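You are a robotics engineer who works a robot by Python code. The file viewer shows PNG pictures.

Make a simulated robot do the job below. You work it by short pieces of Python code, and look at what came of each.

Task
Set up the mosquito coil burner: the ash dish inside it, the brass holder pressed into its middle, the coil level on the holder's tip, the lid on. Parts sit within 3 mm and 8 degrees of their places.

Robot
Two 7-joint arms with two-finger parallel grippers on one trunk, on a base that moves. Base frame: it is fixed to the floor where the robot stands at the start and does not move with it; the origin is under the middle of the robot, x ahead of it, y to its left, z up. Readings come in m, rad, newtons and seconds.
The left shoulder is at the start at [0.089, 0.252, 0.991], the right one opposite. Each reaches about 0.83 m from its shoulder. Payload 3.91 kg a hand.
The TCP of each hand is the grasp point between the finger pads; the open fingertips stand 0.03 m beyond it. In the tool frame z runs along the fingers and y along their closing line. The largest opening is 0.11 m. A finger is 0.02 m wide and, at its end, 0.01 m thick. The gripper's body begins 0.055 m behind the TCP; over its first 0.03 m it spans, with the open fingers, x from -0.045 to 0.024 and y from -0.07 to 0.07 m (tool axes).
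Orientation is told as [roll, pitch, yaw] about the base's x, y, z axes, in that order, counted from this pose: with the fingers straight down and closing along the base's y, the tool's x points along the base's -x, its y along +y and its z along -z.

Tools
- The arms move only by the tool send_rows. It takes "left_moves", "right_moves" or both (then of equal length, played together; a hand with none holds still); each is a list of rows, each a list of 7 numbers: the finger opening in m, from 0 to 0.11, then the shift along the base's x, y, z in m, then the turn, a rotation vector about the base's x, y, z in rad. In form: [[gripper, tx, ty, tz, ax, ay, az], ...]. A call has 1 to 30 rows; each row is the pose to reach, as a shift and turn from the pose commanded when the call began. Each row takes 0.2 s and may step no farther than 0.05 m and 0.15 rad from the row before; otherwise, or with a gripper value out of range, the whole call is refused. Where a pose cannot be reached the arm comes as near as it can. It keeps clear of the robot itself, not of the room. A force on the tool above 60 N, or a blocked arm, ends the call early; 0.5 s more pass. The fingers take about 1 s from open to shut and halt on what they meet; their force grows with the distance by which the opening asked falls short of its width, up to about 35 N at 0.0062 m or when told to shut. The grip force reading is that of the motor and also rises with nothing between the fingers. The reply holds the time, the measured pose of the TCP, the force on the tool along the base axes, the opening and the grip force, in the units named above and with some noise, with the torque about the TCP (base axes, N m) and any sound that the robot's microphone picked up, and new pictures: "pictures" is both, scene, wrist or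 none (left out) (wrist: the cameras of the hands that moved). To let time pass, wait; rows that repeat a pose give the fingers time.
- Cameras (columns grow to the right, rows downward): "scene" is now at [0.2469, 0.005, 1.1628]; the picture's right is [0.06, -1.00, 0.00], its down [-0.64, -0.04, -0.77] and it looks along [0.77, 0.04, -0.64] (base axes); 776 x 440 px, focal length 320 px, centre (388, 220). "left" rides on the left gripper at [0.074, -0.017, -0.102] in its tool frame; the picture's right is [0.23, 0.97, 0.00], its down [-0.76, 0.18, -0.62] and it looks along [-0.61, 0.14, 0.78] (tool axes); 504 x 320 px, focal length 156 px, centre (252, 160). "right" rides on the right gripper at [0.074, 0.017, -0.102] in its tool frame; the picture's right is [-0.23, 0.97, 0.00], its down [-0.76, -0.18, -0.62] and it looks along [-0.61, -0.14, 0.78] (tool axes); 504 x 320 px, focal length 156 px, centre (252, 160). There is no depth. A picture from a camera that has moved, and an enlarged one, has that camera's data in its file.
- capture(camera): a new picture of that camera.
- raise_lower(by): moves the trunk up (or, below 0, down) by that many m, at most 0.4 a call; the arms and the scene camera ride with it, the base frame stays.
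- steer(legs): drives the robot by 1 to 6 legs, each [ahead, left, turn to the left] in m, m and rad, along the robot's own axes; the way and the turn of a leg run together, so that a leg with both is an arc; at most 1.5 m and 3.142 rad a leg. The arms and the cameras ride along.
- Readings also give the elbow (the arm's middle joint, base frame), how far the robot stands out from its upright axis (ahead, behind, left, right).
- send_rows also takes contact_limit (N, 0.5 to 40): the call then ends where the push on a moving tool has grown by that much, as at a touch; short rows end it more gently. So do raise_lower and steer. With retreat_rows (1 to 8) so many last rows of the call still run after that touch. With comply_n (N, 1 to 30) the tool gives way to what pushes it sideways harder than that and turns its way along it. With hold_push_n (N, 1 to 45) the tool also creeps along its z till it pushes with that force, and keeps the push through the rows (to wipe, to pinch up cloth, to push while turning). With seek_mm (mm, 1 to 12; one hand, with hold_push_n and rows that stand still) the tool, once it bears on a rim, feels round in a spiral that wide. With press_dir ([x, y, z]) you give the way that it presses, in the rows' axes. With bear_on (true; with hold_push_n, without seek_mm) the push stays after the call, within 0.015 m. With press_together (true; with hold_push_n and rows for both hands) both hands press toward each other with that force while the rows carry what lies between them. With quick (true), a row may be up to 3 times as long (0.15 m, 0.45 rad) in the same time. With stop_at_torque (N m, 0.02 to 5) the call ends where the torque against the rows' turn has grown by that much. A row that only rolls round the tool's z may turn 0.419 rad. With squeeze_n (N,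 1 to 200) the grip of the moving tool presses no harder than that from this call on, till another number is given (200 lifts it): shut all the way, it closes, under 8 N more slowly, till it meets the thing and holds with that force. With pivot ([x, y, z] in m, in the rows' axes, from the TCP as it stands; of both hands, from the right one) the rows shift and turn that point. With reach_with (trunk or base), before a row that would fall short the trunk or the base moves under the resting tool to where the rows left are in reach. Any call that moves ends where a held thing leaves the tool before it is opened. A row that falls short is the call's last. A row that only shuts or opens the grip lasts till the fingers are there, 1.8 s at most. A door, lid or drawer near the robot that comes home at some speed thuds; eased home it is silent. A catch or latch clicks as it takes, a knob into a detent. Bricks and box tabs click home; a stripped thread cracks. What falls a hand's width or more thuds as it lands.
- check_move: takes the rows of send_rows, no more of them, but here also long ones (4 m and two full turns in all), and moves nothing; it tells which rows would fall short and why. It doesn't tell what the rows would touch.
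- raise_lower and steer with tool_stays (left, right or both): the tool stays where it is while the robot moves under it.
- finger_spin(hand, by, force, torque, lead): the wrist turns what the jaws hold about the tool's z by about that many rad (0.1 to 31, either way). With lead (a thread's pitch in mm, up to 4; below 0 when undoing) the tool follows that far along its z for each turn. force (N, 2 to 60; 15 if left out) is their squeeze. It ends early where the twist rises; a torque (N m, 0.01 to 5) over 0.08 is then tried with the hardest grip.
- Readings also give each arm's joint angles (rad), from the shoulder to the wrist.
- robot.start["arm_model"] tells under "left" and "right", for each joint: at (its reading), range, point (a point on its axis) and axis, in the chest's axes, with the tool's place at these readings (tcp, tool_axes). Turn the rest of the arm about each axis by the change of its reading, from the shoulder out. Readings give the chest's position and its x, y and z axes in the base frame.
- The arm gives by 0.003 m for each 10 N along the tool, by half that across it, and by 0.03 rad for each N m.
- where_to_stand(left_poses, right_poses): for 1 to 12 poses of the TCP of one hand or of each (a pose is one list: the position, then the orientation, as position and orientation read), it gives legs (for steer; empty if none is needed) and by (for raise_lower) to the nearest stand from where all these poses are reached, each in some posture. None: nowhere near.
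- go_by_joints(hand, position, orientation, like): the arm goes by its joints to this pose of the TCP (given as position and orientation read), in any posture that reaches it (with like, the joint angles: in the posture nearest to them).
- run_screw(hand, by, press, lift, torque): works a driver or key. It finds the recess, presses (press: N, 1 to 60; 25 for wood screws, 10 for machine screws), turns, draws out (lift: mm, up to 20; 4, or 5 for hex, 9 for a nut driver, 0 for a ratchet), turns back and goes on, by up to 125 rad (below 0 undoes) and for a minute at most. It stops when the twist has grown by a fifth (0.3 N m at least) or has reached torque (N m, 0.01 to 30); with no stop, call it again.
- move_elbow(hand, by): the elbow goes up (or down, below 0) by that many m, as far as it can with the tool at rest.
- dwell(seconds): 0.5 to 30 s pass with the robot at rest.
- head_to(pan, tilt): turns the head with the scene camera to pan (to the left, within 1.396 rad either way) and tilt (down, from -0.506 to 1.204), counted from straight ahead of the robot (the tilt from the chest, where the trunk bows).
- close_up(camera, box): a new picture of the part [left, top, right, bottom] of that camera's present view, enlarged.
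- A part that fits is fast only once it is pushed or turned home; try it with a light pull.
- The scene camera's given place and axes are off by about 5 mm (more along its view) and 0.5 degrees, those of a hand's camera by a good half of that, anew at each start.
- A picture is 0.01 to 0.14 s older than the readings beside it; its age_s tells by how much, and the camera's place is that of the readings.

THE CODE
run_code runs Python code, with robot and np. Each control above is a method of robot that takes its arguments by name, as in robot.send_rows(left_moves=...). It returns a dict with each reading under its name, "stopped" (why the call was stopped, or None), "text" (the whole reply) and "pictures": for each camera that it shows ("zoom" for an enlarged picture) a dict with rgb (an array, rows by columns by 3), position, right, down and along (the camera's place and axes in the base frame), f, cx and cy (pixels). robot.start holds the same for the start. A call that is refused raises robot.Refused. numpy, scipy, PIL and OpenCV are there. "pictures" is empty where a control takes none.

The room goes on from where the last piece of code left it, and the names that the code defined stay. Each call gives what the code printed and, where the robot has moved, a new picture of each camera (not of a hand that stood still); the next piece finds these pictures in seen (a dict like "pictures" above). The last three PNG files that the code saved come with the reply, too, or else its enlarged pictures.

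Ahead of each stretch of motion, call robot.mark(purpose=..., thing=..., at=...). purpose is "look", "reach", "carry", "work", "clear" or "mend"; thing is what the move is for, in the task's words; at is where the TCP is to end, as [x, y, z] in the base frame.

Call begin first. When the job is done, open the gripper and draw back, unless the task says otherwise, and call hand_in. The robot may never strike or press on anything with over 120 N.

Request:
begin()

```text
The code runs in /workdir/runs/start0.
time_s: 0.0
left_position: [0.5286, 0.2819, 0.8147]
left_orientation: [0.001, 0.0, 0.0]
left_ft_force: [0.4, 0.5, 0.5]
left_ft_torque: [0.01, -0.01, -0.01]
left_gripper_width: 0.1099
left_grip_force: 0.1
left_joint angles: [1.67, 0.778, -0.798, 1.824, 1.276, -2.011, 0.833]
left_elbow: [0.3164, 0.4707, 0.8784]
right_position: [0.5147, -0.2438, 0.8375]
right_orientation: [0.001, 0.0, 0.001]
right_ft_force: [0.2, -1.1, 0.4]
right_ft_torque: [-0.04, 0.02, 0.0]
right_gripper_width: 0.11
right_grip_force: 0.1
right_joint angles: [1.785, 0.749, -0.902, 1.883, 1.377, -2.011, 0.988]
right_elbow: [0.3334, -0.46, 0.9037]
trunk travel left (down, up): [-0.25, 0.264]
robot x, y, heading: [-0.0019, 0.0029, 0.001]
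stands out: [0.581, 0.321, 0.552, 0.541]
chest position: [0.0733, -0.0006, 1.0037]
chest axes: [[0.8068, 0.0, -0.5908], [0.0, 1.0, 0.0], [0.5908, 0.0, 0.8068]]
head pan, tilt: [0.058, 0.693]
at 0 s; pictures: scene, right, left
```

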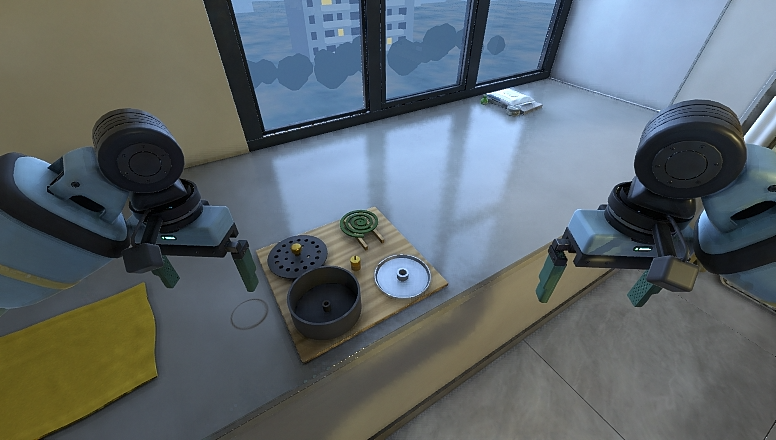

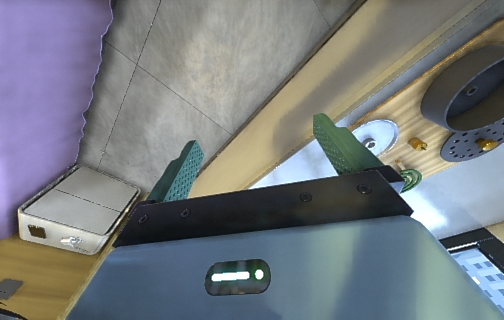

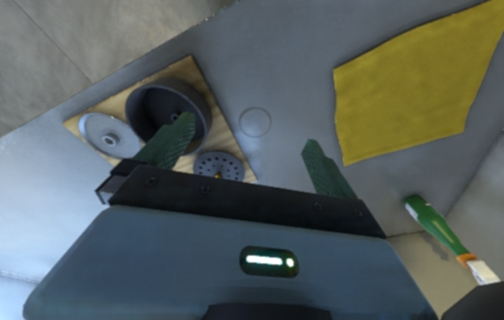

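```python
print(robot.start.keys())
for k,v in robot.start['pictures'].items():
    print(k,{a:b for a,b in v.items() if a!='rgb'})
r=robot.close_up(camera='scene',box=[250,195,460,375])
print(r['text'])
print({a:b for a,b in r['pictures']['zoom'].items() if a!='rgb'}, r['pictures']['zoom']['rgb'].shape)
print(robot.start['arm_model'])
```

```text
dict_keys(['stopped', 'text', 'time_s', 'left_position', 'left_orientation', 'left_ft_force', 'left_ft_torque', 'left_gripper_width', 'left_grip_force', 'left_joint angles', 'left_elbow', 'right_position', 'right_orientation', 'right_ft_force', 'right_ft_torque', 'right_gripper_width', 'right_grip_force', 'right_joint angles', 'right_elbow', 'trunk travel left (down, up)', 'robot x, y, heading', 'stands out', 'chest position', 'chest axes', 'head pan, tilt', 'pictures', 'arm_model'])
scene {'position': array([0.2469, 0.005 , 1.1628]), 'right': array([ 0.0569, -0.9984,  0.    ]), 'down': array([-0.6374, -0.0364, -0.7697]), 'along': array([ 0.7685,  0.0438, -0.6384]), 'f': 320.5, 'cx': 388.0, 'cy': 220.0, 'age_s': 0.028}
right {'position': array([ 0.44  , -0.226 ,  0.9408]), 'right': array([2.267e-01, 9.740e-01, 9.000e-04]), 'down': array([ 0.7614, -0.1778,  0.6235]), 'along': array([ 0.6074, -0.1406, -0.7819]), 'f': 156.0, 'cx': 252.0, 'cy': 160.0, 'age_s': 0.047}
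left {'position': array([0.4554, 0.2649, 0.9158]), 'right': array([-2.271e-01,  9.738e-01,  9.000e-04]), 'down': array([0.7614, 0.177 , 0.6235]), 'along': array([ 0.6071,  0.1424, -0.7817]), 'f': 156.0, 'cx': 252.0, 'cy': 160.0, 'age_s': 0.026}
2.44 times; it has an f, cx and cy of its own
{'position': array([0.2469, 0.005 , 1.1628]), 'right': array([ 0.0569, -0.9984,  0.    ]), 'down': array([-0.6374, -0.0364, -0.7697]), 'along': array([ 0.7685,  0.0438, -0.6384]), 'f': 783.3, 'cx': 468.7, 'cy': 61.1, 'age_s': 0.028} (440, 776, 3)
{'left': {'at': [1.67011, 0.77911, -0.79831, 1.82404, 1.27584, -2.0101, 0.83252], 'range': [[-1.15192, 2.96706], [-0.40143, 2.56563], [-2.56563, 2.56563], [0.03491, 2.51327], [-2.86234, 2.86234], [-2.00713, 2.00713], [-3.00197, 3.00197]], 'point': [[0.02, 0.182, 0.0], [0.02, 0.252, 0.0], [0.0907, 0.3221, 0.007], [0.2686, 0.4705, 0.0458], [0.316, 0.4213, 0.1226], [0.3662, 0.2815, 0.2694], [0.3987, 0.2815, 0.225]], 'axis': [[0.0, -1.0, 0.0], [-0.0991, 0.0, 0.9951], [-0.7081, -0.7026, -0.0705], [0.559, -0.4966, -0.664], [-0.2403, 0.6694, -0.7029], [-0.5968, -0.673, -0.4369], [-0.5907, 0.0, 0.8069]], 'slides': [False, False, False, False, False, False, False], 'tcp': [0.4785, 0.2815, 0.1161], 'tool_axes': [[-0.8069, 0.0, -0.5907], [-0.0001, 1.0, 0.0], [0.5907, 0.0, -0.8069]]}, 'right': {'at': [1.78565, 0.74822, -0.90199, 1.88234, 1.37672, -2.00992, 0.98873], 'range': [[-1.15192, 2.96706], [-0.40143, 2.56563], [-2.56563, 2.56563], [0.03491, 2.51327], [-2.86234, 2.86234], [-2.00713, 2.00713], [-3.00197, 3.00197]], 'point': [[0.02, -0.182, 0.0], [0.02, -0.252, 0.0], [0.0915, -0.3199, 0.0156], [0.27, -0.4612, 0.0736], [0.3089, -0.401, 0.1473], [0.3404, -0.2431, 0.2804], [0.3729, -0.2431, 0.236]], 'axis': [[0.0, -1.0, 0.0], [0.2132, 0.0, -0.977], [0.7161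, -0.6803, 0.1563], [-0.5794, -0.4545, 0.6766], [0.151, 0.7559, 0.637], [0.6741, -0.5501, 0.493], [0.5902, -0.0001, -0.8072]], 'slides': [False, False, False, False, False, False, False], 'tcp': [0.4525, -0.2431, 0.127], 'tool_axes': [[-0.8072, 0.0004, -0.5902], [0.0004, 1.0, 0.0001], [0.5902, -0.0001, -0.8072]]}}
at 0 s; pictures: 002_zoom.png
```

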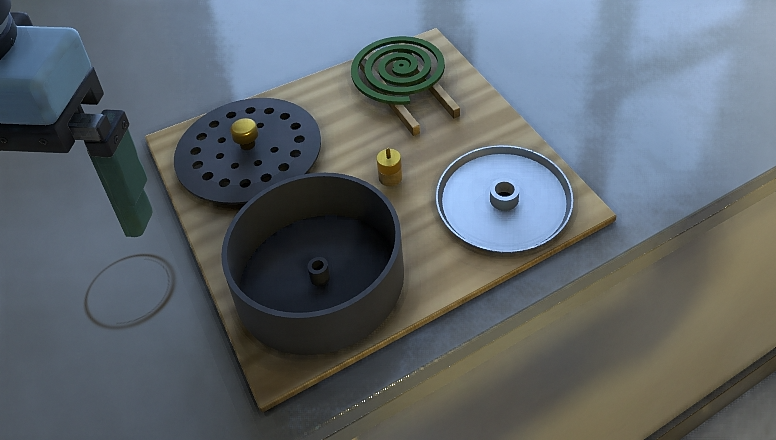

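```python
from PIL import Image
Z={}
def zoom(name,cam,box):
    r=robot.close_up(camera=cam,box=box); p=r['pictures']['zoom']; Z[name]=p
    Image.fromarray(p['rgb']).save(name+'.png'); print(name,r['text'],p['f'],p['cx'],p['cy'],p['rgb'].shape); return p
zoom('coil','scene',[315,195,425,257])
zoom('dish','scene',[340,240,455,305])
zoom('pot','scene',[255,255,405,340]);
```

```text
coil 7.05 times; it has an f, cx and cy of its own 2260.7 515.0 177.7 (440, 776, 3)
dish 6.75 times; it has an f, cx and cy of its own 2162.4 323.9 -134.3 (440, 776, 3)
pot 5.17 times; it has an f, cx and cy of its own 1657.8 688.1 -180.9 (440, 776, 3)
at 0 s; pictures: coil.png, dish.png, pot.png
```

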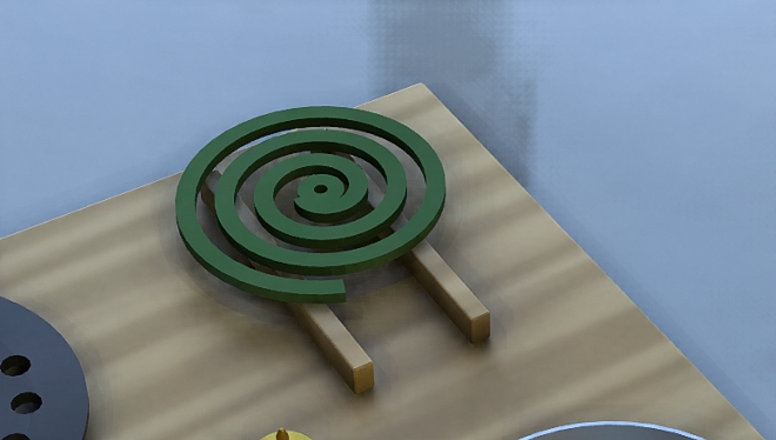

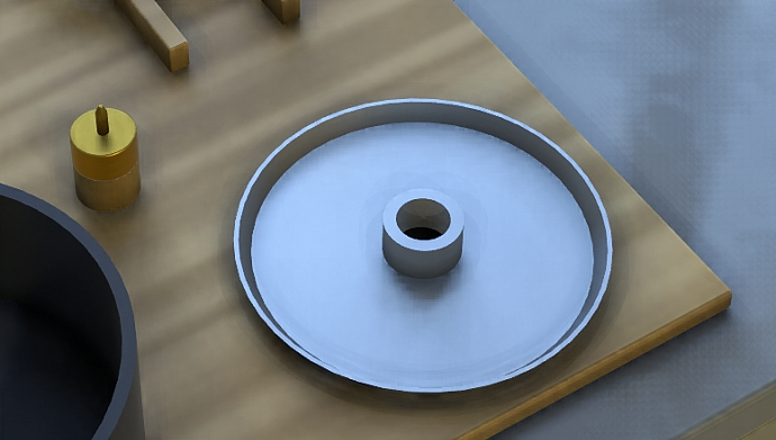

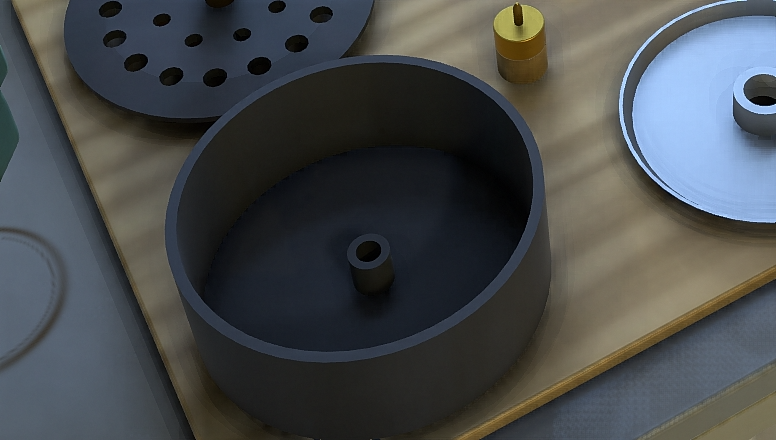

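```python
zoom('lid','scene',[255,222,385,296])
zoom('rz','right',[350,40,504,200])
zoom('lz','left',[60,45,260,200]);
```

```text
lid 5.95 times; it has an f, cx and cy of its own 1905.4 792.3 -11.9 (440, 776, 3)
rz 2.00 times; it has an f, cx and cy of its own 312.0 0.0 240.0 (320, 504, 3)
lz 2.06 times; it has an f, cx and cy of its own 322.0 441.9 237.4 (320, 504, 3)
at 0 s; pictures: lid.png, rz.png, lz.png
```

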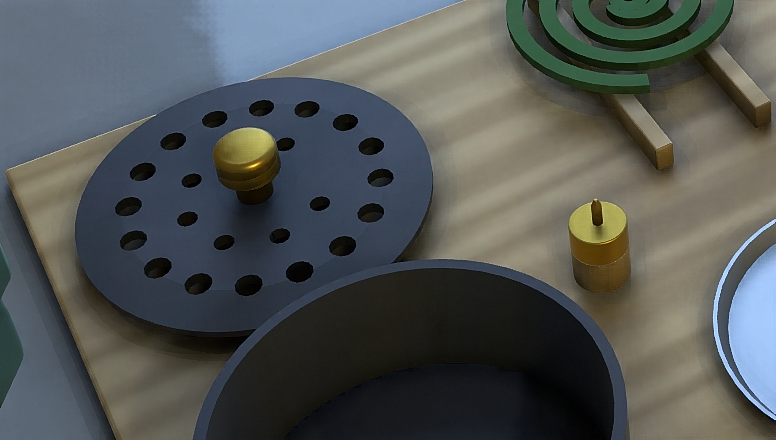

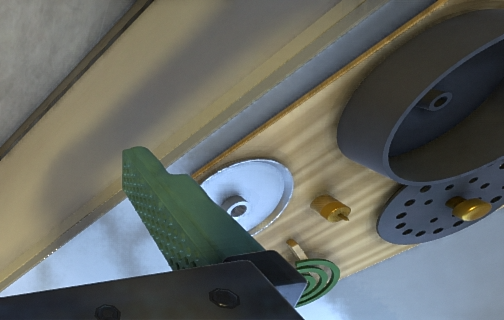

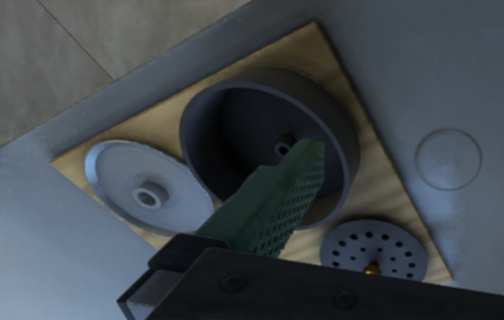

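```python
zoom('r_hold','right',[375,115,459,168])
zoom('r_pot','right',[420,50,504,135])
zoom('l_pot','left',[120,75,220,160]);
```

```text
r_hold 6.00 times; it has an f, cx and cy of its own 935.9 -738.0 271.0 (320, 504, 3)
r_pot 3.76 times; it has an f, cx and cy of its own 587.2 -444.7 414.1 (320, 504, 3)
l_pot 3.76 times; it has an f, cx and cy of its own 587.2 560.7 320.0 (320, 504, 3)
at 0 s; pictures: r_hold.png, r_pot.png, l_pot.png
```

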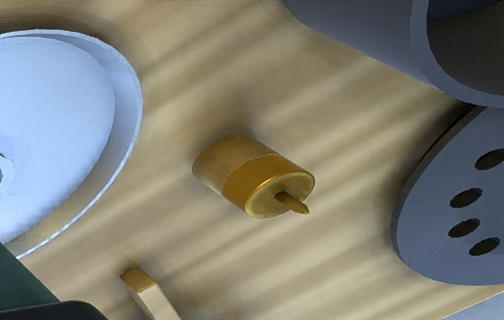

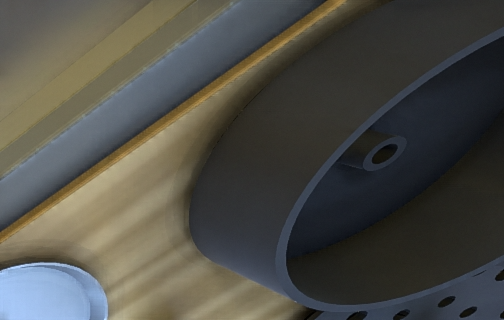

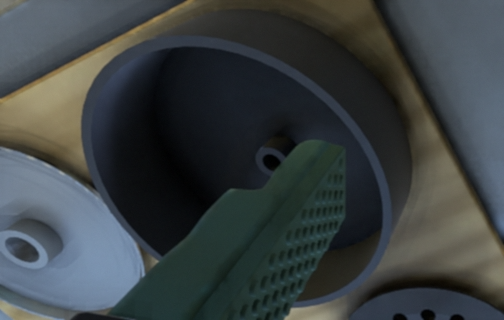

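```python
zoom('l_dish','left',[70,100,160,165])
zoom('s_hold','scene',[325,245,385,280])
zoom('r_dish','right',[335,110,419,163]);
```

```text
l_dish 4.92 times; it has an f, cx and cy of its own 767.9 926.5 295.4 (320, 504, 3)
s_hold 12.57 times; it has an f, cx and cy of its own 4028.6 802.9 -314.3 (440, 776, 3)
r_dish 6.00 times; it has an f, cx and cy of its own 935.9 -498.0 301.0 (320, 504, 3)
at 0 s; pictures: l_dish.png, s_hold.png, r_dish.png
```

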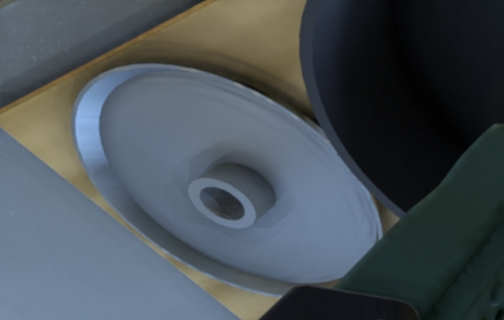

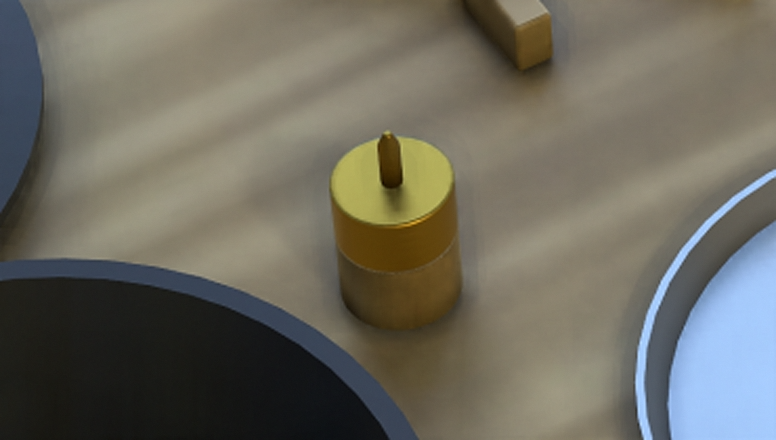

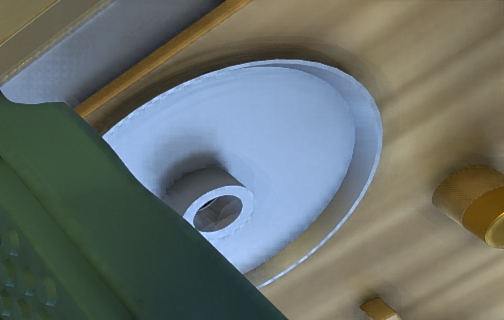

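```python
def ray(p,u,v):
    d=p['along']+p['right']*(u-p['cx'])/p['f']+p['down']*(v-p['cy'])/p['f']
    return np.array(p['position']),d/np.linalg.norm(d)
def tri(obs):
    A=np.zeros((3,3));b=np.zeros(3);rs=[]
    for n,u,v in obs:
        o,d=ray(Z[n] if isinstance(n,str) else n,u,v);M=np.eye(3)-np.outer(d,d);A+=M;b+=M@o;rs.append((o,M))
    x=np.linalg.solve(A,b);return x,[round(float(np.linalg.norm(M@(x-o))*1000),1) for o,M in rs]
def onz(p,u,v,z):
    p=Z[p] if isinstance(p,str) else p
    o,d=ray(p,u,v);return o+d*(z-o[2])/d[2]
def proj(p,X):
    p=Z[p] if isinstance(p,str) else p
    d=np.array(X)-p['position'];w=d@p['along'];return np.stack([p['cx']+p['f']*(d@p['right'])/w,p['cy']+p['f']*(d@p['down'])/w],-1)
np.set_printoptions(precision=4,suppress=True)
print('tip',tri([('s_hold',388,131),('r_hold',309,212)]))
print('htop',tri([('s_hold',392.5,182),('r_hold',280,196)]))
print('hub',tri([('dish',423,218),('l_dish',222,203),('r_dish',218,212)]))
print('hub lr',tri([('l_dish',222,203),('r_dish',218,212)]))
print('sock',tri([('pot',369,250),('r_pot',384,153),('l_pot',271,160)]))
print('sock lr',tri([('r_pot',384,153),('l_pot',271,160)]))
print('knob',tri([('lid',246,150),('rz',476,209)]))
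Z['s0']=robot.start['pictures']['scene'];Z['l0']=robot.start['pictures']['left'];Z['r0']=robot.start['pictures']['right']
print('board corner near', tri([('s0',301.5,361),('lz',315,21)]))
print('board corner right', tri([('dish',731,291),('lz',52,160)]))
```

```text
tip (array([0.7215, 0.1034, 0.6618]), [3.5, 3.5])
htop (array([0.7221, 0.1034, 0.6494]), [2.9, 2.9])
hub (array([0.7035, 0.0024, 0.6301]), [7.2, 5.6, 2.1])
hub lr (array([0.7011, 0.0044, 0.6279]), [2.0, 2.0])
sock (array([0.6099, 0.1489, 0.6382]), [6.7, 1.6, 5.3])
sock lr (array([0.6076, 0.1511, 0.6362]), [1.7, 1.7])
knob (array([0.7426, 0.2389, 0.6565]), [4.5, 4.5])
board corner near (array([0.5057, 0.1727, 0.6177]), [5.0, 5.0])
board corner right (array([ 0.6977, -0.1002,  0.6058]), [8.0, 8.0])
at 0 s; pictures: none, as the robot has not moved
```

```python
import cv2
from scipy.optimize import least_squares
def circ(n,pts,z):
    P=np.array([onz(n,u,v,z)[:2] for u,v in pts])
    f=lambda x:np.linalg.norm(P-x[:2],axis=1)-x[2]
    s=least_squares(f,[*P.mean(0),0.05]);return s.x,np.abs(s.fun).max()
for z in (0.66,0.67,0.68):
    print('pot out',z,circ('pot',[(165,232),(390,55),(545,185),(330,362),(200,322),(470,316),(250,102)],z))
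    print('pot in',z,circ('pot',[(177,232),(390,63),(533,185),(330,351)],z))
print('dish',circ('dish',[(234,245),(412,98),(613,245),(430,392)],0.628))
print('hub',circ('dish',[(383,218),(423,187),(464,218),(424,251)],0.633),circ('dish',[(396,218),(423,198),(451,218),(424,240)],0.633))
print('sock',circ('pot',[(347,250),(369,233),(391,249),(369,267)],0.64),circ('pot',[(356,250),(369,240),(382,250),(369,260)],0.64))
print('coil',circ('coil',[(176,205),(322,106),(445,188),(345,279),(230,274)],0.63),onz('coil',320.5,188.5,0.63))
print('lid',circ('lid',[(76,228),(295,77),(433,178),(220,332)],0.625))
print('holder',circ('s_hold',[(330,183),(393,137),(455,180),(393,226)],0.652))
for u,v in [(215,437),(300,389),(450,303),(550,246)]: print('edge',onz('s0',u,v,0.6))
for u,v in [(301.5,361),(256.5,250),(374.5,207),(447.5,283)]: print('board',onz('s0',u,v,0.613))
for u,v in [(372,437),(500,345),(600,277)]: print('lower edge',onz('s0',u,v,0.0),onz('s0',u,v,0.1))
print(tri([('s0',524,341),('r0',104,42)]))
```

```text
pot out 0.66 (array([0.6248, 0.1498, 0.0696]), np.float64(0.0018487709228019455))
pot in 0.66 (array([0.6257, 0.1502, 0.0655]), np.float64(0.00013701797581607))
pot out 0.67 (array([0.6173, 0.1469, 0.0682]), np.float64(0.00181200141352314))
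pot in 0.67 (array([0.6182, 0.1473, 0.0642]), np.float64(0.0001342928769953733))
pot out 0.68 (array([0.6097, 0.144 , 0.0668]), np.float64(0.0017752319045805653))
pot in 0.68 (array([0.6107, 0.1445, 0.0629]), np.float64(0.0001315677782987995))
dish (array([ 0.707 , -0.0007,  0.0609]), np.float64(0.00017715323320741105))
hub (array([ 0.7095, -0.0006,  0.0132]), np.float64(0.0002239993106901237)) (array([ 0.7094, -0.0006,  0.0088]), np.float64(7.242408152396615e-06))
sock (array([0.616 , 0.1463, 0.008 ]), np.float64(0.0002738345703853125)) (array([0.616 , 0.1462, 0.0047]), np.float64(0.00017813088002469925))
coil (array([0.8761, 0.1161, 0.0502]), np.float64(0.0013663393047118819)) [0.878  0.1125 0.63  ]
lid (array([0.7557, 0.2435, 0.0683]), np.float64(0.0003405524338053051))
holder (array([0.7238, 0.1033, 0.0107]), np.float64(0.00012935713613624125))
edge [0.3955 0.2759 0.6   ]
edge [0.4715 0.166  0.6   ]
edge [ 0.6597 -0.1017  0.6   ]
edge [ 0.8456 -0.3675  0.6   ]
board [0.5129 0.1723 0.613 ]
board [0.7774 0.3533 0.613 ]
board [0.964  0.0841 0.613 ]
board [ 0.7021 -0.0985  0.613 ]
lower edge [0.5819 0.0742 0.    ] [0.5531 0.0682 0.1   ]
lower edge [ 0.9156 -0.3906  0.    ] [ 0.8581 -0.3565  0.1   ]
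lower edge [ 1.2859 -0.9295  0.    ] [ 1.1966 -0.8491  0.1   ]
(array([ 0.4229, -0.155 ,  0.936 ]), [63.6, 63.6])
at 0 s; pictures: none, as the robot has not moved
```

```python
pts={'dish':[0.705,0.002,0.648],'hold':[0.722,0.103,0.668],'coil':[0.873,0.114,0.65],'lid':[0.75,0.24,0.675],'pot':[0.612,0.148,0.65],'potup':[0.612,0.148,0.74],'coilup':[0.873,0.114,0.72]}
for yaw in (0,0.6,-0.6):
    for side in ('left_poses','right_poses'):
        r=robot.where_to_stand(**{side:[p+[0,0,yaw] for p in pts.values()]})
        print(yaw,side,r['text'])
for k,p in pts.items():
    for side,s in (('left_moves',robot.start['left_position']),('right_moves',robot.start['right_position'])):
        r=robot.check_move(**{side:[[0.05,*(np.array(p)-s),0,0,0]]})
        print(k,side,r['text'])
```

```text
0 left_poses legs: [[0.3, -0.225, 0.0]]
by: 0.0
0 right_poses legs: [[0.15, 0.075, 0.0], [0.0, 0.0, 0.524]]
by: -0.2
0.6 left_poses legs: [[0.3, -0.225, 0.0]]
by: 0.0
0.6 right_poses legs: [[0.15, 0.075, 0.0], [0.0, 0.0, 0.524]]
by: -0.2
-0.6 left_poses legs: [[0.3, -0.225, 0.0]]
by: 0.0
-0.6 right_poses legs: [[0.15, 0.075, 0.0], [0.0, 0.0, 0.524]]
by: -0.2
dish left_moves left hand would fall short: row 1 (row 1: the arm is stretched; short by 0.05 m and 0.0 rad; the last pose is in reach with the trunk moved by -0.15 m; with reach_with the robot looks for a place from which the rows are in reach)
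dish right_moves right hand would fall short: row 1 (row 1: the arm is stretched; short by 0.05 m and 0.0 rad; the last pose is in reach with the trunk moved by -0.15 m; with reach_with the robot looks for a place from which the rows are in reach)
hold left_moves left hand would fall short: row 1 (row 1: the arm is stretched; short by 0.027 m and 0.0 rad; the last pose is in reach with the trunk moved by -0.05 m; with reach_with the robot looks for a place from which the rows are in reach)
hold right_moves right hand would fall short: row 1 (row 1: the arm is stretched; short by 0.118 m and 0.0 rad; no clear posture reaches the last pose from here; it does with the base 0.071 m ahead and 0.071 to the left and the trunk moved by -0.15; with reach_with the robot looks for a place from which the rows are in reach)
coil left_moves left hand would fall short: row 1 (row 1: the arm is stretched; short by 0.182 m and 0.0 rad; no clear posture reaches the last pose from here; it does with the base 0.2 m ahead and 0.0 to the left and the trunk moved by -0.15; with reach_with the robot looks for a place from which the rows are in reach)
coil right_moves right hand would fall short: row 1 (row 1: the arm is stretched; short by 0.264 m and 0.0 rad; no clear posture reaches the last pose from here; it does with the base 0.3 m ahead and 0.0 to the left and the trunk moved by -0.15; with reach_with the robot looks for a place from which the rows are in reach)
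lid left_moves left hand would fall short: row 1 (row 1: the arm is stretched; short by 0.034 m and 0.0 rad; the last pose is in reach with the trunk moved by -0.1 m; with reach_with the robot looks for a place from which the rows are in reach)
lid right_moves right hand would fall short: row 1 (row 1: the arm is stretched; short by 0.232 m and 0.0 rad; no clear posture reaches the last pose from here; it does with the base 0.141 m ahead and 0.141 to the left and the trunk moved by -0.15; with reach_with the robot looks for a place from which the rows are in reach)
pot left_moves every row is in reach
pot right_moves right hand would fall short: row 1 (row 1: the arm would meet the robot's body; short by 0.061 m and 0.0 rad; no clear posture reaches the last pose from here; it does with the base 0.071 m ahead and 0.071 to the left; it does with the tool turned by [0.367, -0.367, 0.0] rad about the base axes; with reach_with the robot looks for a place from which the rows are in reach)
potup left_moves every row is in reach
potup right_moves right hand would fall short: row 1 (row 1: the arm would meet the robot's body; short by 0.051 m and 0.0 rad; no clear posture reaches the last pose from here; it does with the base 0.1 m ahead and 0.0 to the left; it does with the tool turned by [0.367, -0.367, 0.0] rad about the base axes; with reach_with the robot looks for a place from which the rows are in reach)
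coilup left_moves left hand would fall short: row 1 (row 1: the arm is stretched; short by 0.168 m and 0.0 rad; no clear posture reaches the last pose from here; it does with the base 0.2 m ahead and 0.0 to the left and the trunk moved by -0.15; with reach_with the robot looks for a place from which the rows are in reach)
coilup right_moves right hand would fall short: row 1 (row 1: the arm is stretched; short by 0.251 m and 0.0 rad; no clear posture reaches the last pose from here; it does with the base 0.212 m ahead and 0.212 to the left; with reach_with the robot looks for a place from which the rows are in reach)
at 0 s; pictures: scene
```

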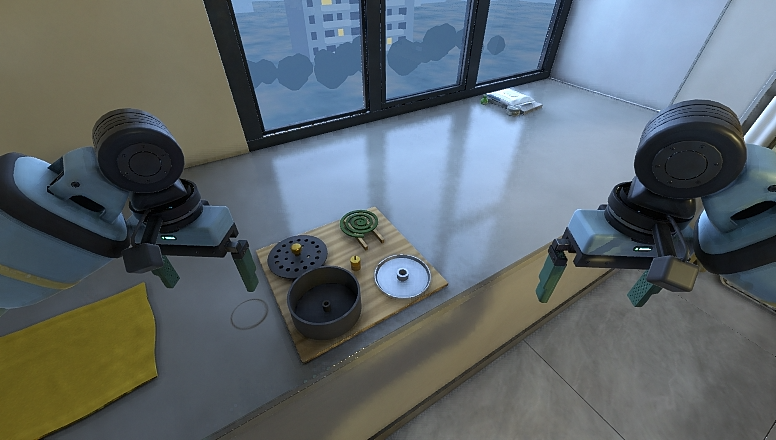

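```python
from scipy.spatial.transform import Rotation as Rot
def toRobot(p,bx,by,h):
    c,s=np.cos(h),np.sin(h);d=np.array(p[:2])-[bx,by];return np.array([c*d[0]+s*d[1],-s*d[0]+c*d[1],p[2]])
s=np.array(robot.start['right_position'])
for st in [(0.165,0.02,0.61),(0.19,-0.02,0.61)]:
  for k,p in pts.items():
    q=toRobot(p,*st)
    print(st,k,q,[robot.check_move(right_moves=[[0.05,*(q-s),0,0,yw]])['text'][:70] for yw in (0,0.8,-0.8)])
zoom('rf0','right',[165,120,249,173]);zoom('rf1','right',[285,100,369,153]);zoom('r_lid','right',[420,120,504,173]);
```

```text
(0.165, 0.02, 0.61) dish [ 0.4323 -0.3241  0.648 ] ['every row is in reach', 'every row is in reach', 'every row is in reach']
(0.165, 0.02, 0.61) hold [ 0.5041 -0.2511  0.668 ] ['every row is in reach', 'every row is in reach', 'every row is in reach']
(0.165, 0.02, 0.61) coil [ 0.6342 -0.3285  0.65  ] ['every row is in reach', 'every row is in reach', 'every row is in reach']
(0.165, 0.02, 0.61) lid [ 0.6055 -0.1548  0.675 ] ['every row is in reach', 'every row is in reach', 'every row is in reach']
(0.165, 0.02, 0.61) pot [ 0.4397 -0.1512  0.65  ] ['every row is in reach', 'every row is in reach', 'every row is in reach']
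(0.165, 0.02, 0.61) potup [ 0.4397 -0.1512  0.74  ] ['every row is in reach', 'every row is in reach', 'every row is in reach']
(0.165, 0.02, 0.61) coilup [ 0.6342 -0.3285  0.72  ] ['every row is in reach', 'every row is in reach', 'every row is in reach']
(0.19, -0.02, 0.61) dish [ 0.4347 -0.277   0.648 ] ['every row is in reach', 'every row is in reach', 'every row is in reach']
(0.19, -0.02, 0.61) hold [ 0.5065 -0.2039  0.668 ] ['every row is in reach', 'every row is in reach', 'every row is in reach']
(0.19, -0.02, 0.61) coil [ 0.6366 -0.2814  0.65  ] ['every row is in reach', 'every row is in reach', 'every row is in reach']
(0.19, -0.02, 0.61) lid [ 0.6079 -0.1077  0.675 ] ['every row is in reach', 'every row is in reach', 'every row is in reach']
(0.19, -0.02, 0.61) pot [ 0.4421 -0.104   0.65  ] ['every row is in reach', 'every row is in reach', 'every row is in reach']
(0.19, -0.02, 0.61) potup [ 0.4421 -0.104   0.74  ] ['every row is in reach', 'every row is in reach', 'every row is in reach']
(0.19, -0.02, 0.61) coilup [ 0.6366 -0.2814  0.72  ] ['every row is in reach', 'every row is in reach', 'every row is in reach']
rf0 6.00 times; it has an f, cx and cy of its own 935.9 522.0 241.0 (320, 504, 3)
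rf1 6.00 times; it has an f, cx and cy of its own 935.9 -198.0 361.0 (320, 504, 3)
r_lid 6.00 times; it has an f, cx and cy of its own 935.9 -1008.0 241.0 (320, 504, 3)
at 0 s; pictures: scene, rf0.png, rf1.png, r_lid.png
```

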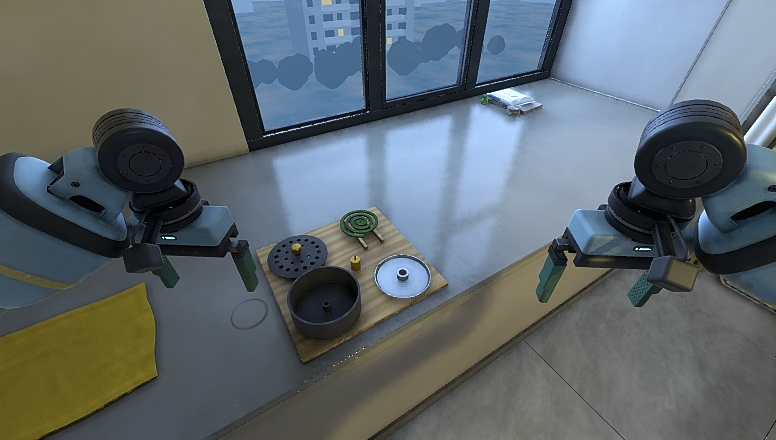

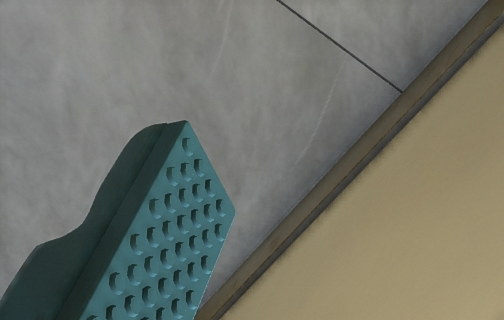

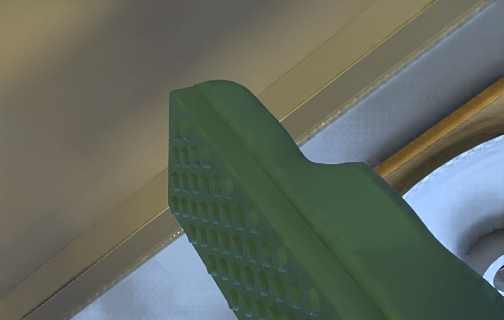

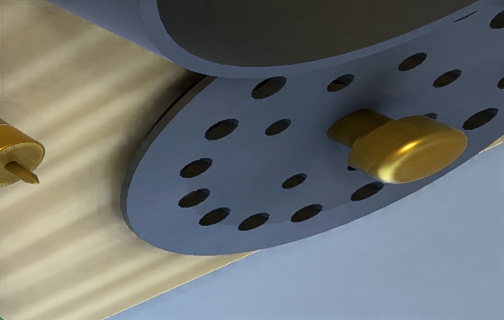

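```python
R0=np.diag([-1.,1,-1])
def toolR(o): return Rot.from_euler('xyz',o).as_matrix()@R0
st=robot.start
Rt=toolR(st['right_orientation']);pt=np.array(st['right_position'])
p=Z['r0'];print('cam in tool',Rt.T@(p['position']-pt),Rt.T@p['right'],Rt.T@p['down'],Rt.T@p['along'])
def tool_on_y(n,u,v,y,Rt,pt):
    o,d=ray(Z[n],u,v);o=Rt.T@(o-pt);d=Rt.T@d;return o+d*(y-o[1])/d[1]
for n,u,v,y in [('rf0',187,120,-.055),('rf0',235,210,-.055),('rf1',170,91,.055),('rf1',169,207,.055)]:
    print(n,tool_on_y(n,u,v,y,Rt,pt))
def tool_on_x(n,u,v,x,Rt,pt):
    o,d=ray(Z[n],u,v);o=Rt.T@(o-pt);d=Rt.T@d;return o+d*(x-o[0])/d[0]
for u,v in [(170,91),(196,84),(220,80),(245,88),(310,161),(363,162),(440,243)]: print(tool_on_x('rf1',u,v,0.01,Rt,pt))
```

```text
cam in tool [ 0.0747  0.018  -0.1033] [-0.2277  0.9738  0.0001] [-0.7612 -0.1779 -0.6237] [-0.6073 -0.142   0.7818]
rf0 [ 0.008  -0.055   0.0313]
rf0 [-0.0113 -0.055   0.0314]
rf1 [0.0142 0.055  0.0186]
rf1 [-0.0039  0.055   0.0184]
[0.01   0.0576 0.0271]
[0.01   0.0614 0.0275]
[0.01   0.0646 0.0272]
[0.01   0.0666 0.0232]
[0.01   0.0663 0.0009]
[ 0.01    0.0713 -0.0016]
[ 0.01    0.0708 -0.0198]
at 0 s; pictures: none, as the robot has not moved
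```

```python
robot.mark(purpose='reach',thing='ash dish',at=[0.736,0.10,0.8375])
r=robot.steer(legs=[[0.171,-0.047,0.61]])
print(r['text'])
```

```text
time_s: 6.3
left_position: [0.4731, 0.5038, 0.8125]
left_orientation: [0.0, 0.0, 0.514]
left_ft_force: [0.5, -0.3, -0.9]
left_ft_torque: [0.0, 0.0, 0.03]
left_gripper_width: 0.1099
left_grip_force: 0.2
left_joint angles: [1.67, 0.778, -0.798, 1.824, 1.276, -2.011, 0.833]
left_elbow: [0.1974, 0.5627, 0.8815]
right_position: [0.7177, 0.0389, 0.8378]
right_orientation: [-0.001, 0.001, 0.513]
right_ft_force: [-0.2, -0.4, 0.2]
right_ft_torque: [-0.01, 0.0, -0.03]
right_gripper_width: 0.11
right_grip_force: 0.1
right_joint angles: [1.785, 0.749, -0.902, 1.883, 1.377, -2.011, 0.988]
right_elbow: [0.6694, -0.2388, 0.9014]
trunk travel left (down, up): [-0.25, 0.264]
robot x, y, heading: [0.1496, 0.0002, 0.512]
stands out: [0.581, 0.321, 0.552, 0.541]
chest position: [0.2148, 0.0344, 1.0028]
chest axes: [[0.7031, 0.3958, -0.5908], [-0.4906, 0.8714, 0.0], [0.5148, 0.2898, 0.8068]]
head pan, tilt: [0.058, 0.693]
stops so far: 1
stopped in leg 1: the robot was blocked (the scanner: something stands in an arm's way); the commanded pose is now the measured one
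at 6 s; pictures: scene, right, left
```

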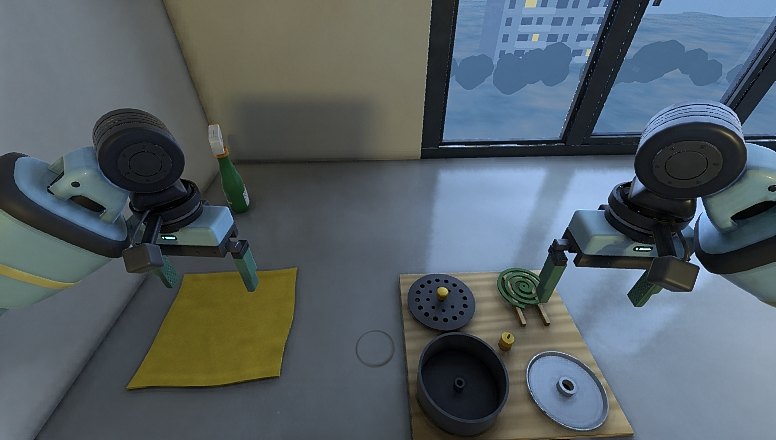

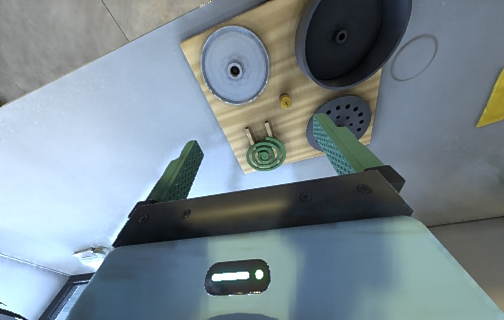

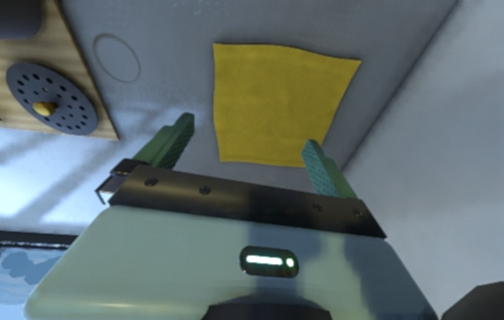

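```python
last=r
def keep(name,p,rd):
    p=dict(p);p['rd']={k:np.array(v) for k,v in rd.items() if k in('right_position','right_orientation','left_position','left_orientation','robot x, y, heading','right_gripper_width','right_joint angles')};Z[name]=p
for n in ['coil','dish','pot','lid','rz','lz','r_hold','r_pot','l_pot','l_dish','s_hold','r_dish','rf0','rf1','r_lid','s0','l0','r0']: keep(n,Z[n],robot.start)
keep('s1',seen['scene'],last);keep('r1',seen['right'],last);keep('l1',seen['left'],last)
s=np.array(last['right_position'])
for k,p in pts.items():
    print(k,[robot.check_move(right_moves=[[0.05,*(np.array(p)-s),0,0,yw]])['text'][:90] for yw in (0,0.8,-0.8)])
for u,v in [(35,437),(150,270)]: 
    q=onz('s1',u,v,0.6);print('wall',q,q[:2]@[-.574,.819])
def zoom(name,cam,box,save=True):
    r=robot.close_up(camera=cam,box=[int(b) for b in box]); p=r['pictures']['zoom']; keep(name,p,last)
    if save: Image.fromarray(p['rgb']).save(name+'.png')
    return Z[name]
zoom('r1_coil','right',[224,124,308,177]);zoom('r1_dish','right',[170,22,300,106]);zoom('r1_pot','right',[280,0,420,90]);
```

```text
dish ['every row is in reach', 'every row is in reach', 'every row is in reach']
hold ['every row is in reach', 'every row is in reach', 'every row is in reach']
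coil ['every row is in reach', 'every row is in reach', 'every row is in reach']
lid ['every row is in reach', 'every row is in reach', 'every row is in reach']
pot ['every row is in reach', 'every row is in reach', 'every row is in reach']
potup ['every row is in reach', 'every row is in reach', 'every row is in reach']
coilup ['every row is in reach', 'every row is in reach', 'every row is in reach']
wall [0.2131 0.6631 0.6   ] 0.4206950987500542
wall [0.4851 0.8567 0.6   ] 0.4232456998528954
at 6 s; pictures: scene, r1_coil.png, r1_dish.png, r1_pot.png
```

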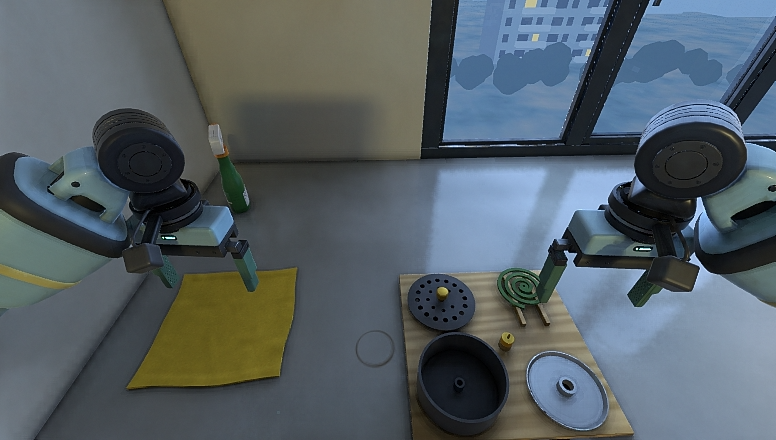

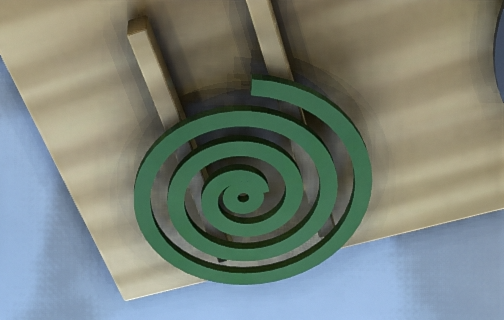

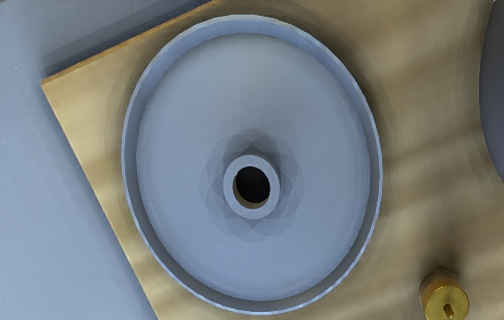

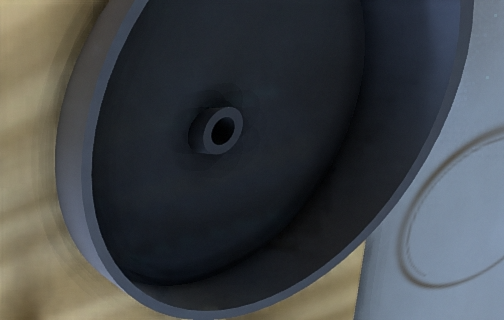

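```python
zoom('s1_dish','scene',[490,340,650,436]);zoom('s1_pot','scene',[385,326,560,440]);zoom('s1_lid','scene',[400,262,540,356]);
zoom('r1_hold','right',[244,75,328,128],False);zoom('r1_sock','right',[300,10,384,63],False);zoom('r1_hub','right',[193,44,277,97],False)
zoom('s1_hold','scene',[442,305,571,378],False);zoom('s1_coil','scene',[460,255,589,328],False);zoom('s1_sock','scene',[395,348,524,421],False)
zoom('l1_lid','left',[0,55,130,140],False)
for n in ['r1','r1_coil','r1_dish','r1_pot','r1_hold']: print(Z[n]['position'],Z[n]['right'],Z[n]['along'])
Rt=toolR(last['right_orientation']);pt=np.array(last['right_position']);print(Rt.T@(Z['r1']['position']-pt))
print(r.keys())
rr=robot.capture(camera='right');print(rr.keys(),rr['text'])
```

```text
[0.6438 0.0181 0.9407] [-0.2783  0.9605  0.    ] [ 0.5986  0.1734 -0.7821]
[0.6438 0.0181 0.9407] [-0.2783  0.9605  0.    ] [ 0.5986  0.1734 -0.7821]
[0.6438 0.0181 0.9407] [-0.2783  0.9605  0.    ] [ 0.5986  0.1734 -0.7821]
[0.6438 0.0181 0.9407] [-0.2783  0.9605  0.    ] [ 0.5986  0.1734 -0.7821]
[0.6438 0.0181 0.9407] [-0.2783  0.9605  0.    ] [ 0.5986  0.1734 -0.7821]
[ 0.0747  0.018  -0.1028]
dict_keys(['stopped', 'text', 'time_s', 'left_position', 'left_orientation', 'left_ft_force', 'left_ft_torque', 'left_gripper_width', 'left_grip_force', 'left_joint angles', 'left_elbow', 'right_position', 'right_orientation', 'right_ft_force', 'right_ft_torque', 'right_gripper_width', 'right_grip_force', 'right_joint angles', 'right_elbow', 'trunk travel left (down, up)', 'robot x, y, heading', 'stands out', 'chest position', 'chest axes', 'head pan, tilt', 'stops so far', 'stopped in leg 1', 'pictures'])
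dict_keys(['stopped', 'text', 'taken', 'pictures']) taken
at 6 s; pictures: s1_dish.png, s1_pot.png, s1_lid.png
```

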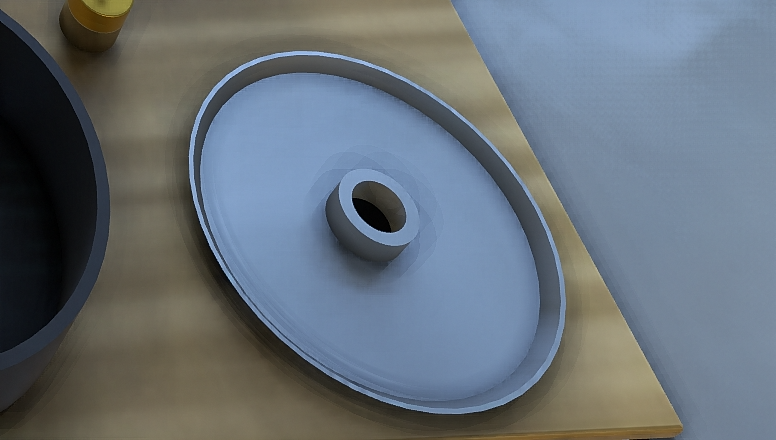

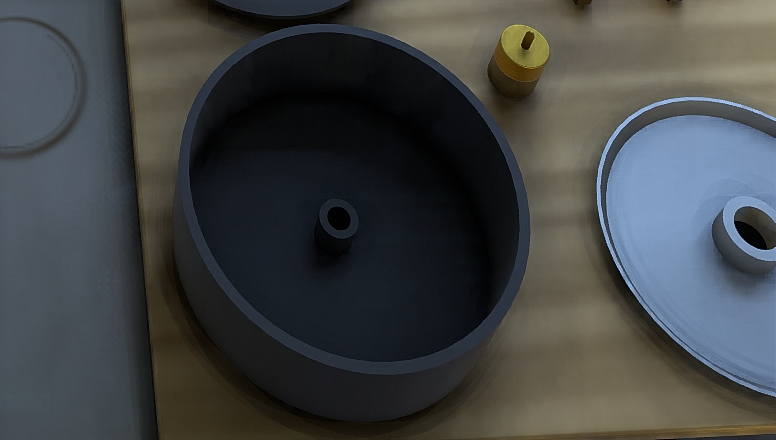

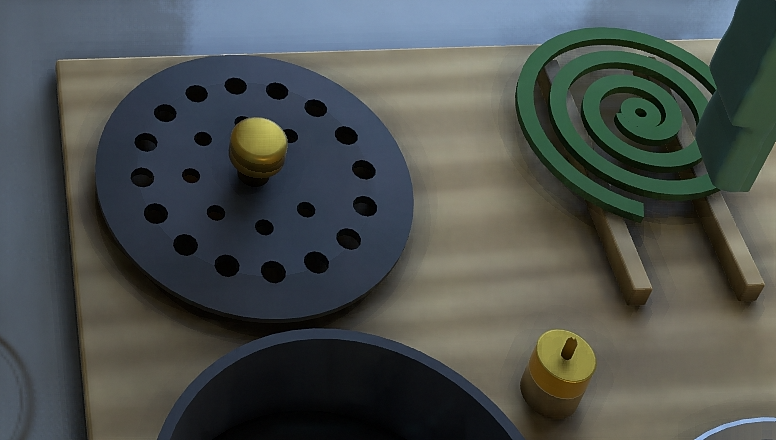

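View /workdir/runs/start0/s1_pot.png

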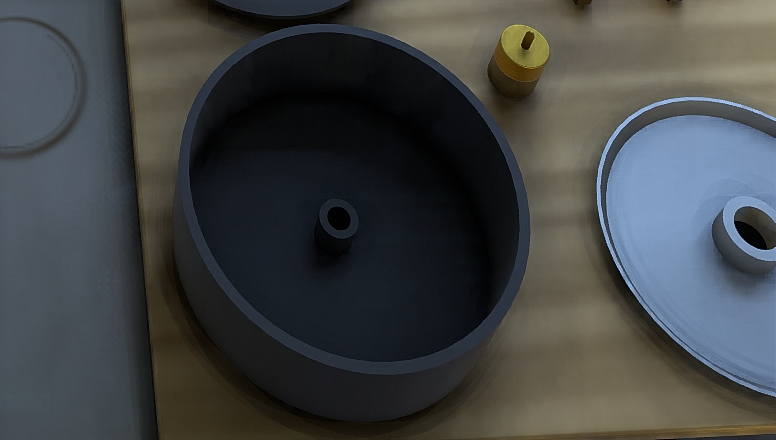

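```python
def mont(names,fn,cols=2):
    ims=[Z[n]['rgb'] if isinstance(n,str) else n for n in names];h=max(i.shape[0] for i in ims);w=max(i.shape[1] for i in ims)
    rows=(len(ims)+cols-1)//cols;M=np.zeros((h*rows,w*cols,3),np.uint8)
    for k,i in enumerate(ims): M[k//cols*h:k//cols*h+i.shape[0],k%cols*w:k%cols*w+i.shape[1]]=i
    Image.fromarray(M).save(fn)
mont(['r1_hold','r1_sock','r1_hub','l1_lid'],'m1.png')
Image.fromarray(Z['s1_hold']['rgb']).save('a.png');Image.fromarray(Z['s1_coil']['rgb']).save('b.png')
```

```text
at 6 s; pictures: m1.png, a.png, b.png
```

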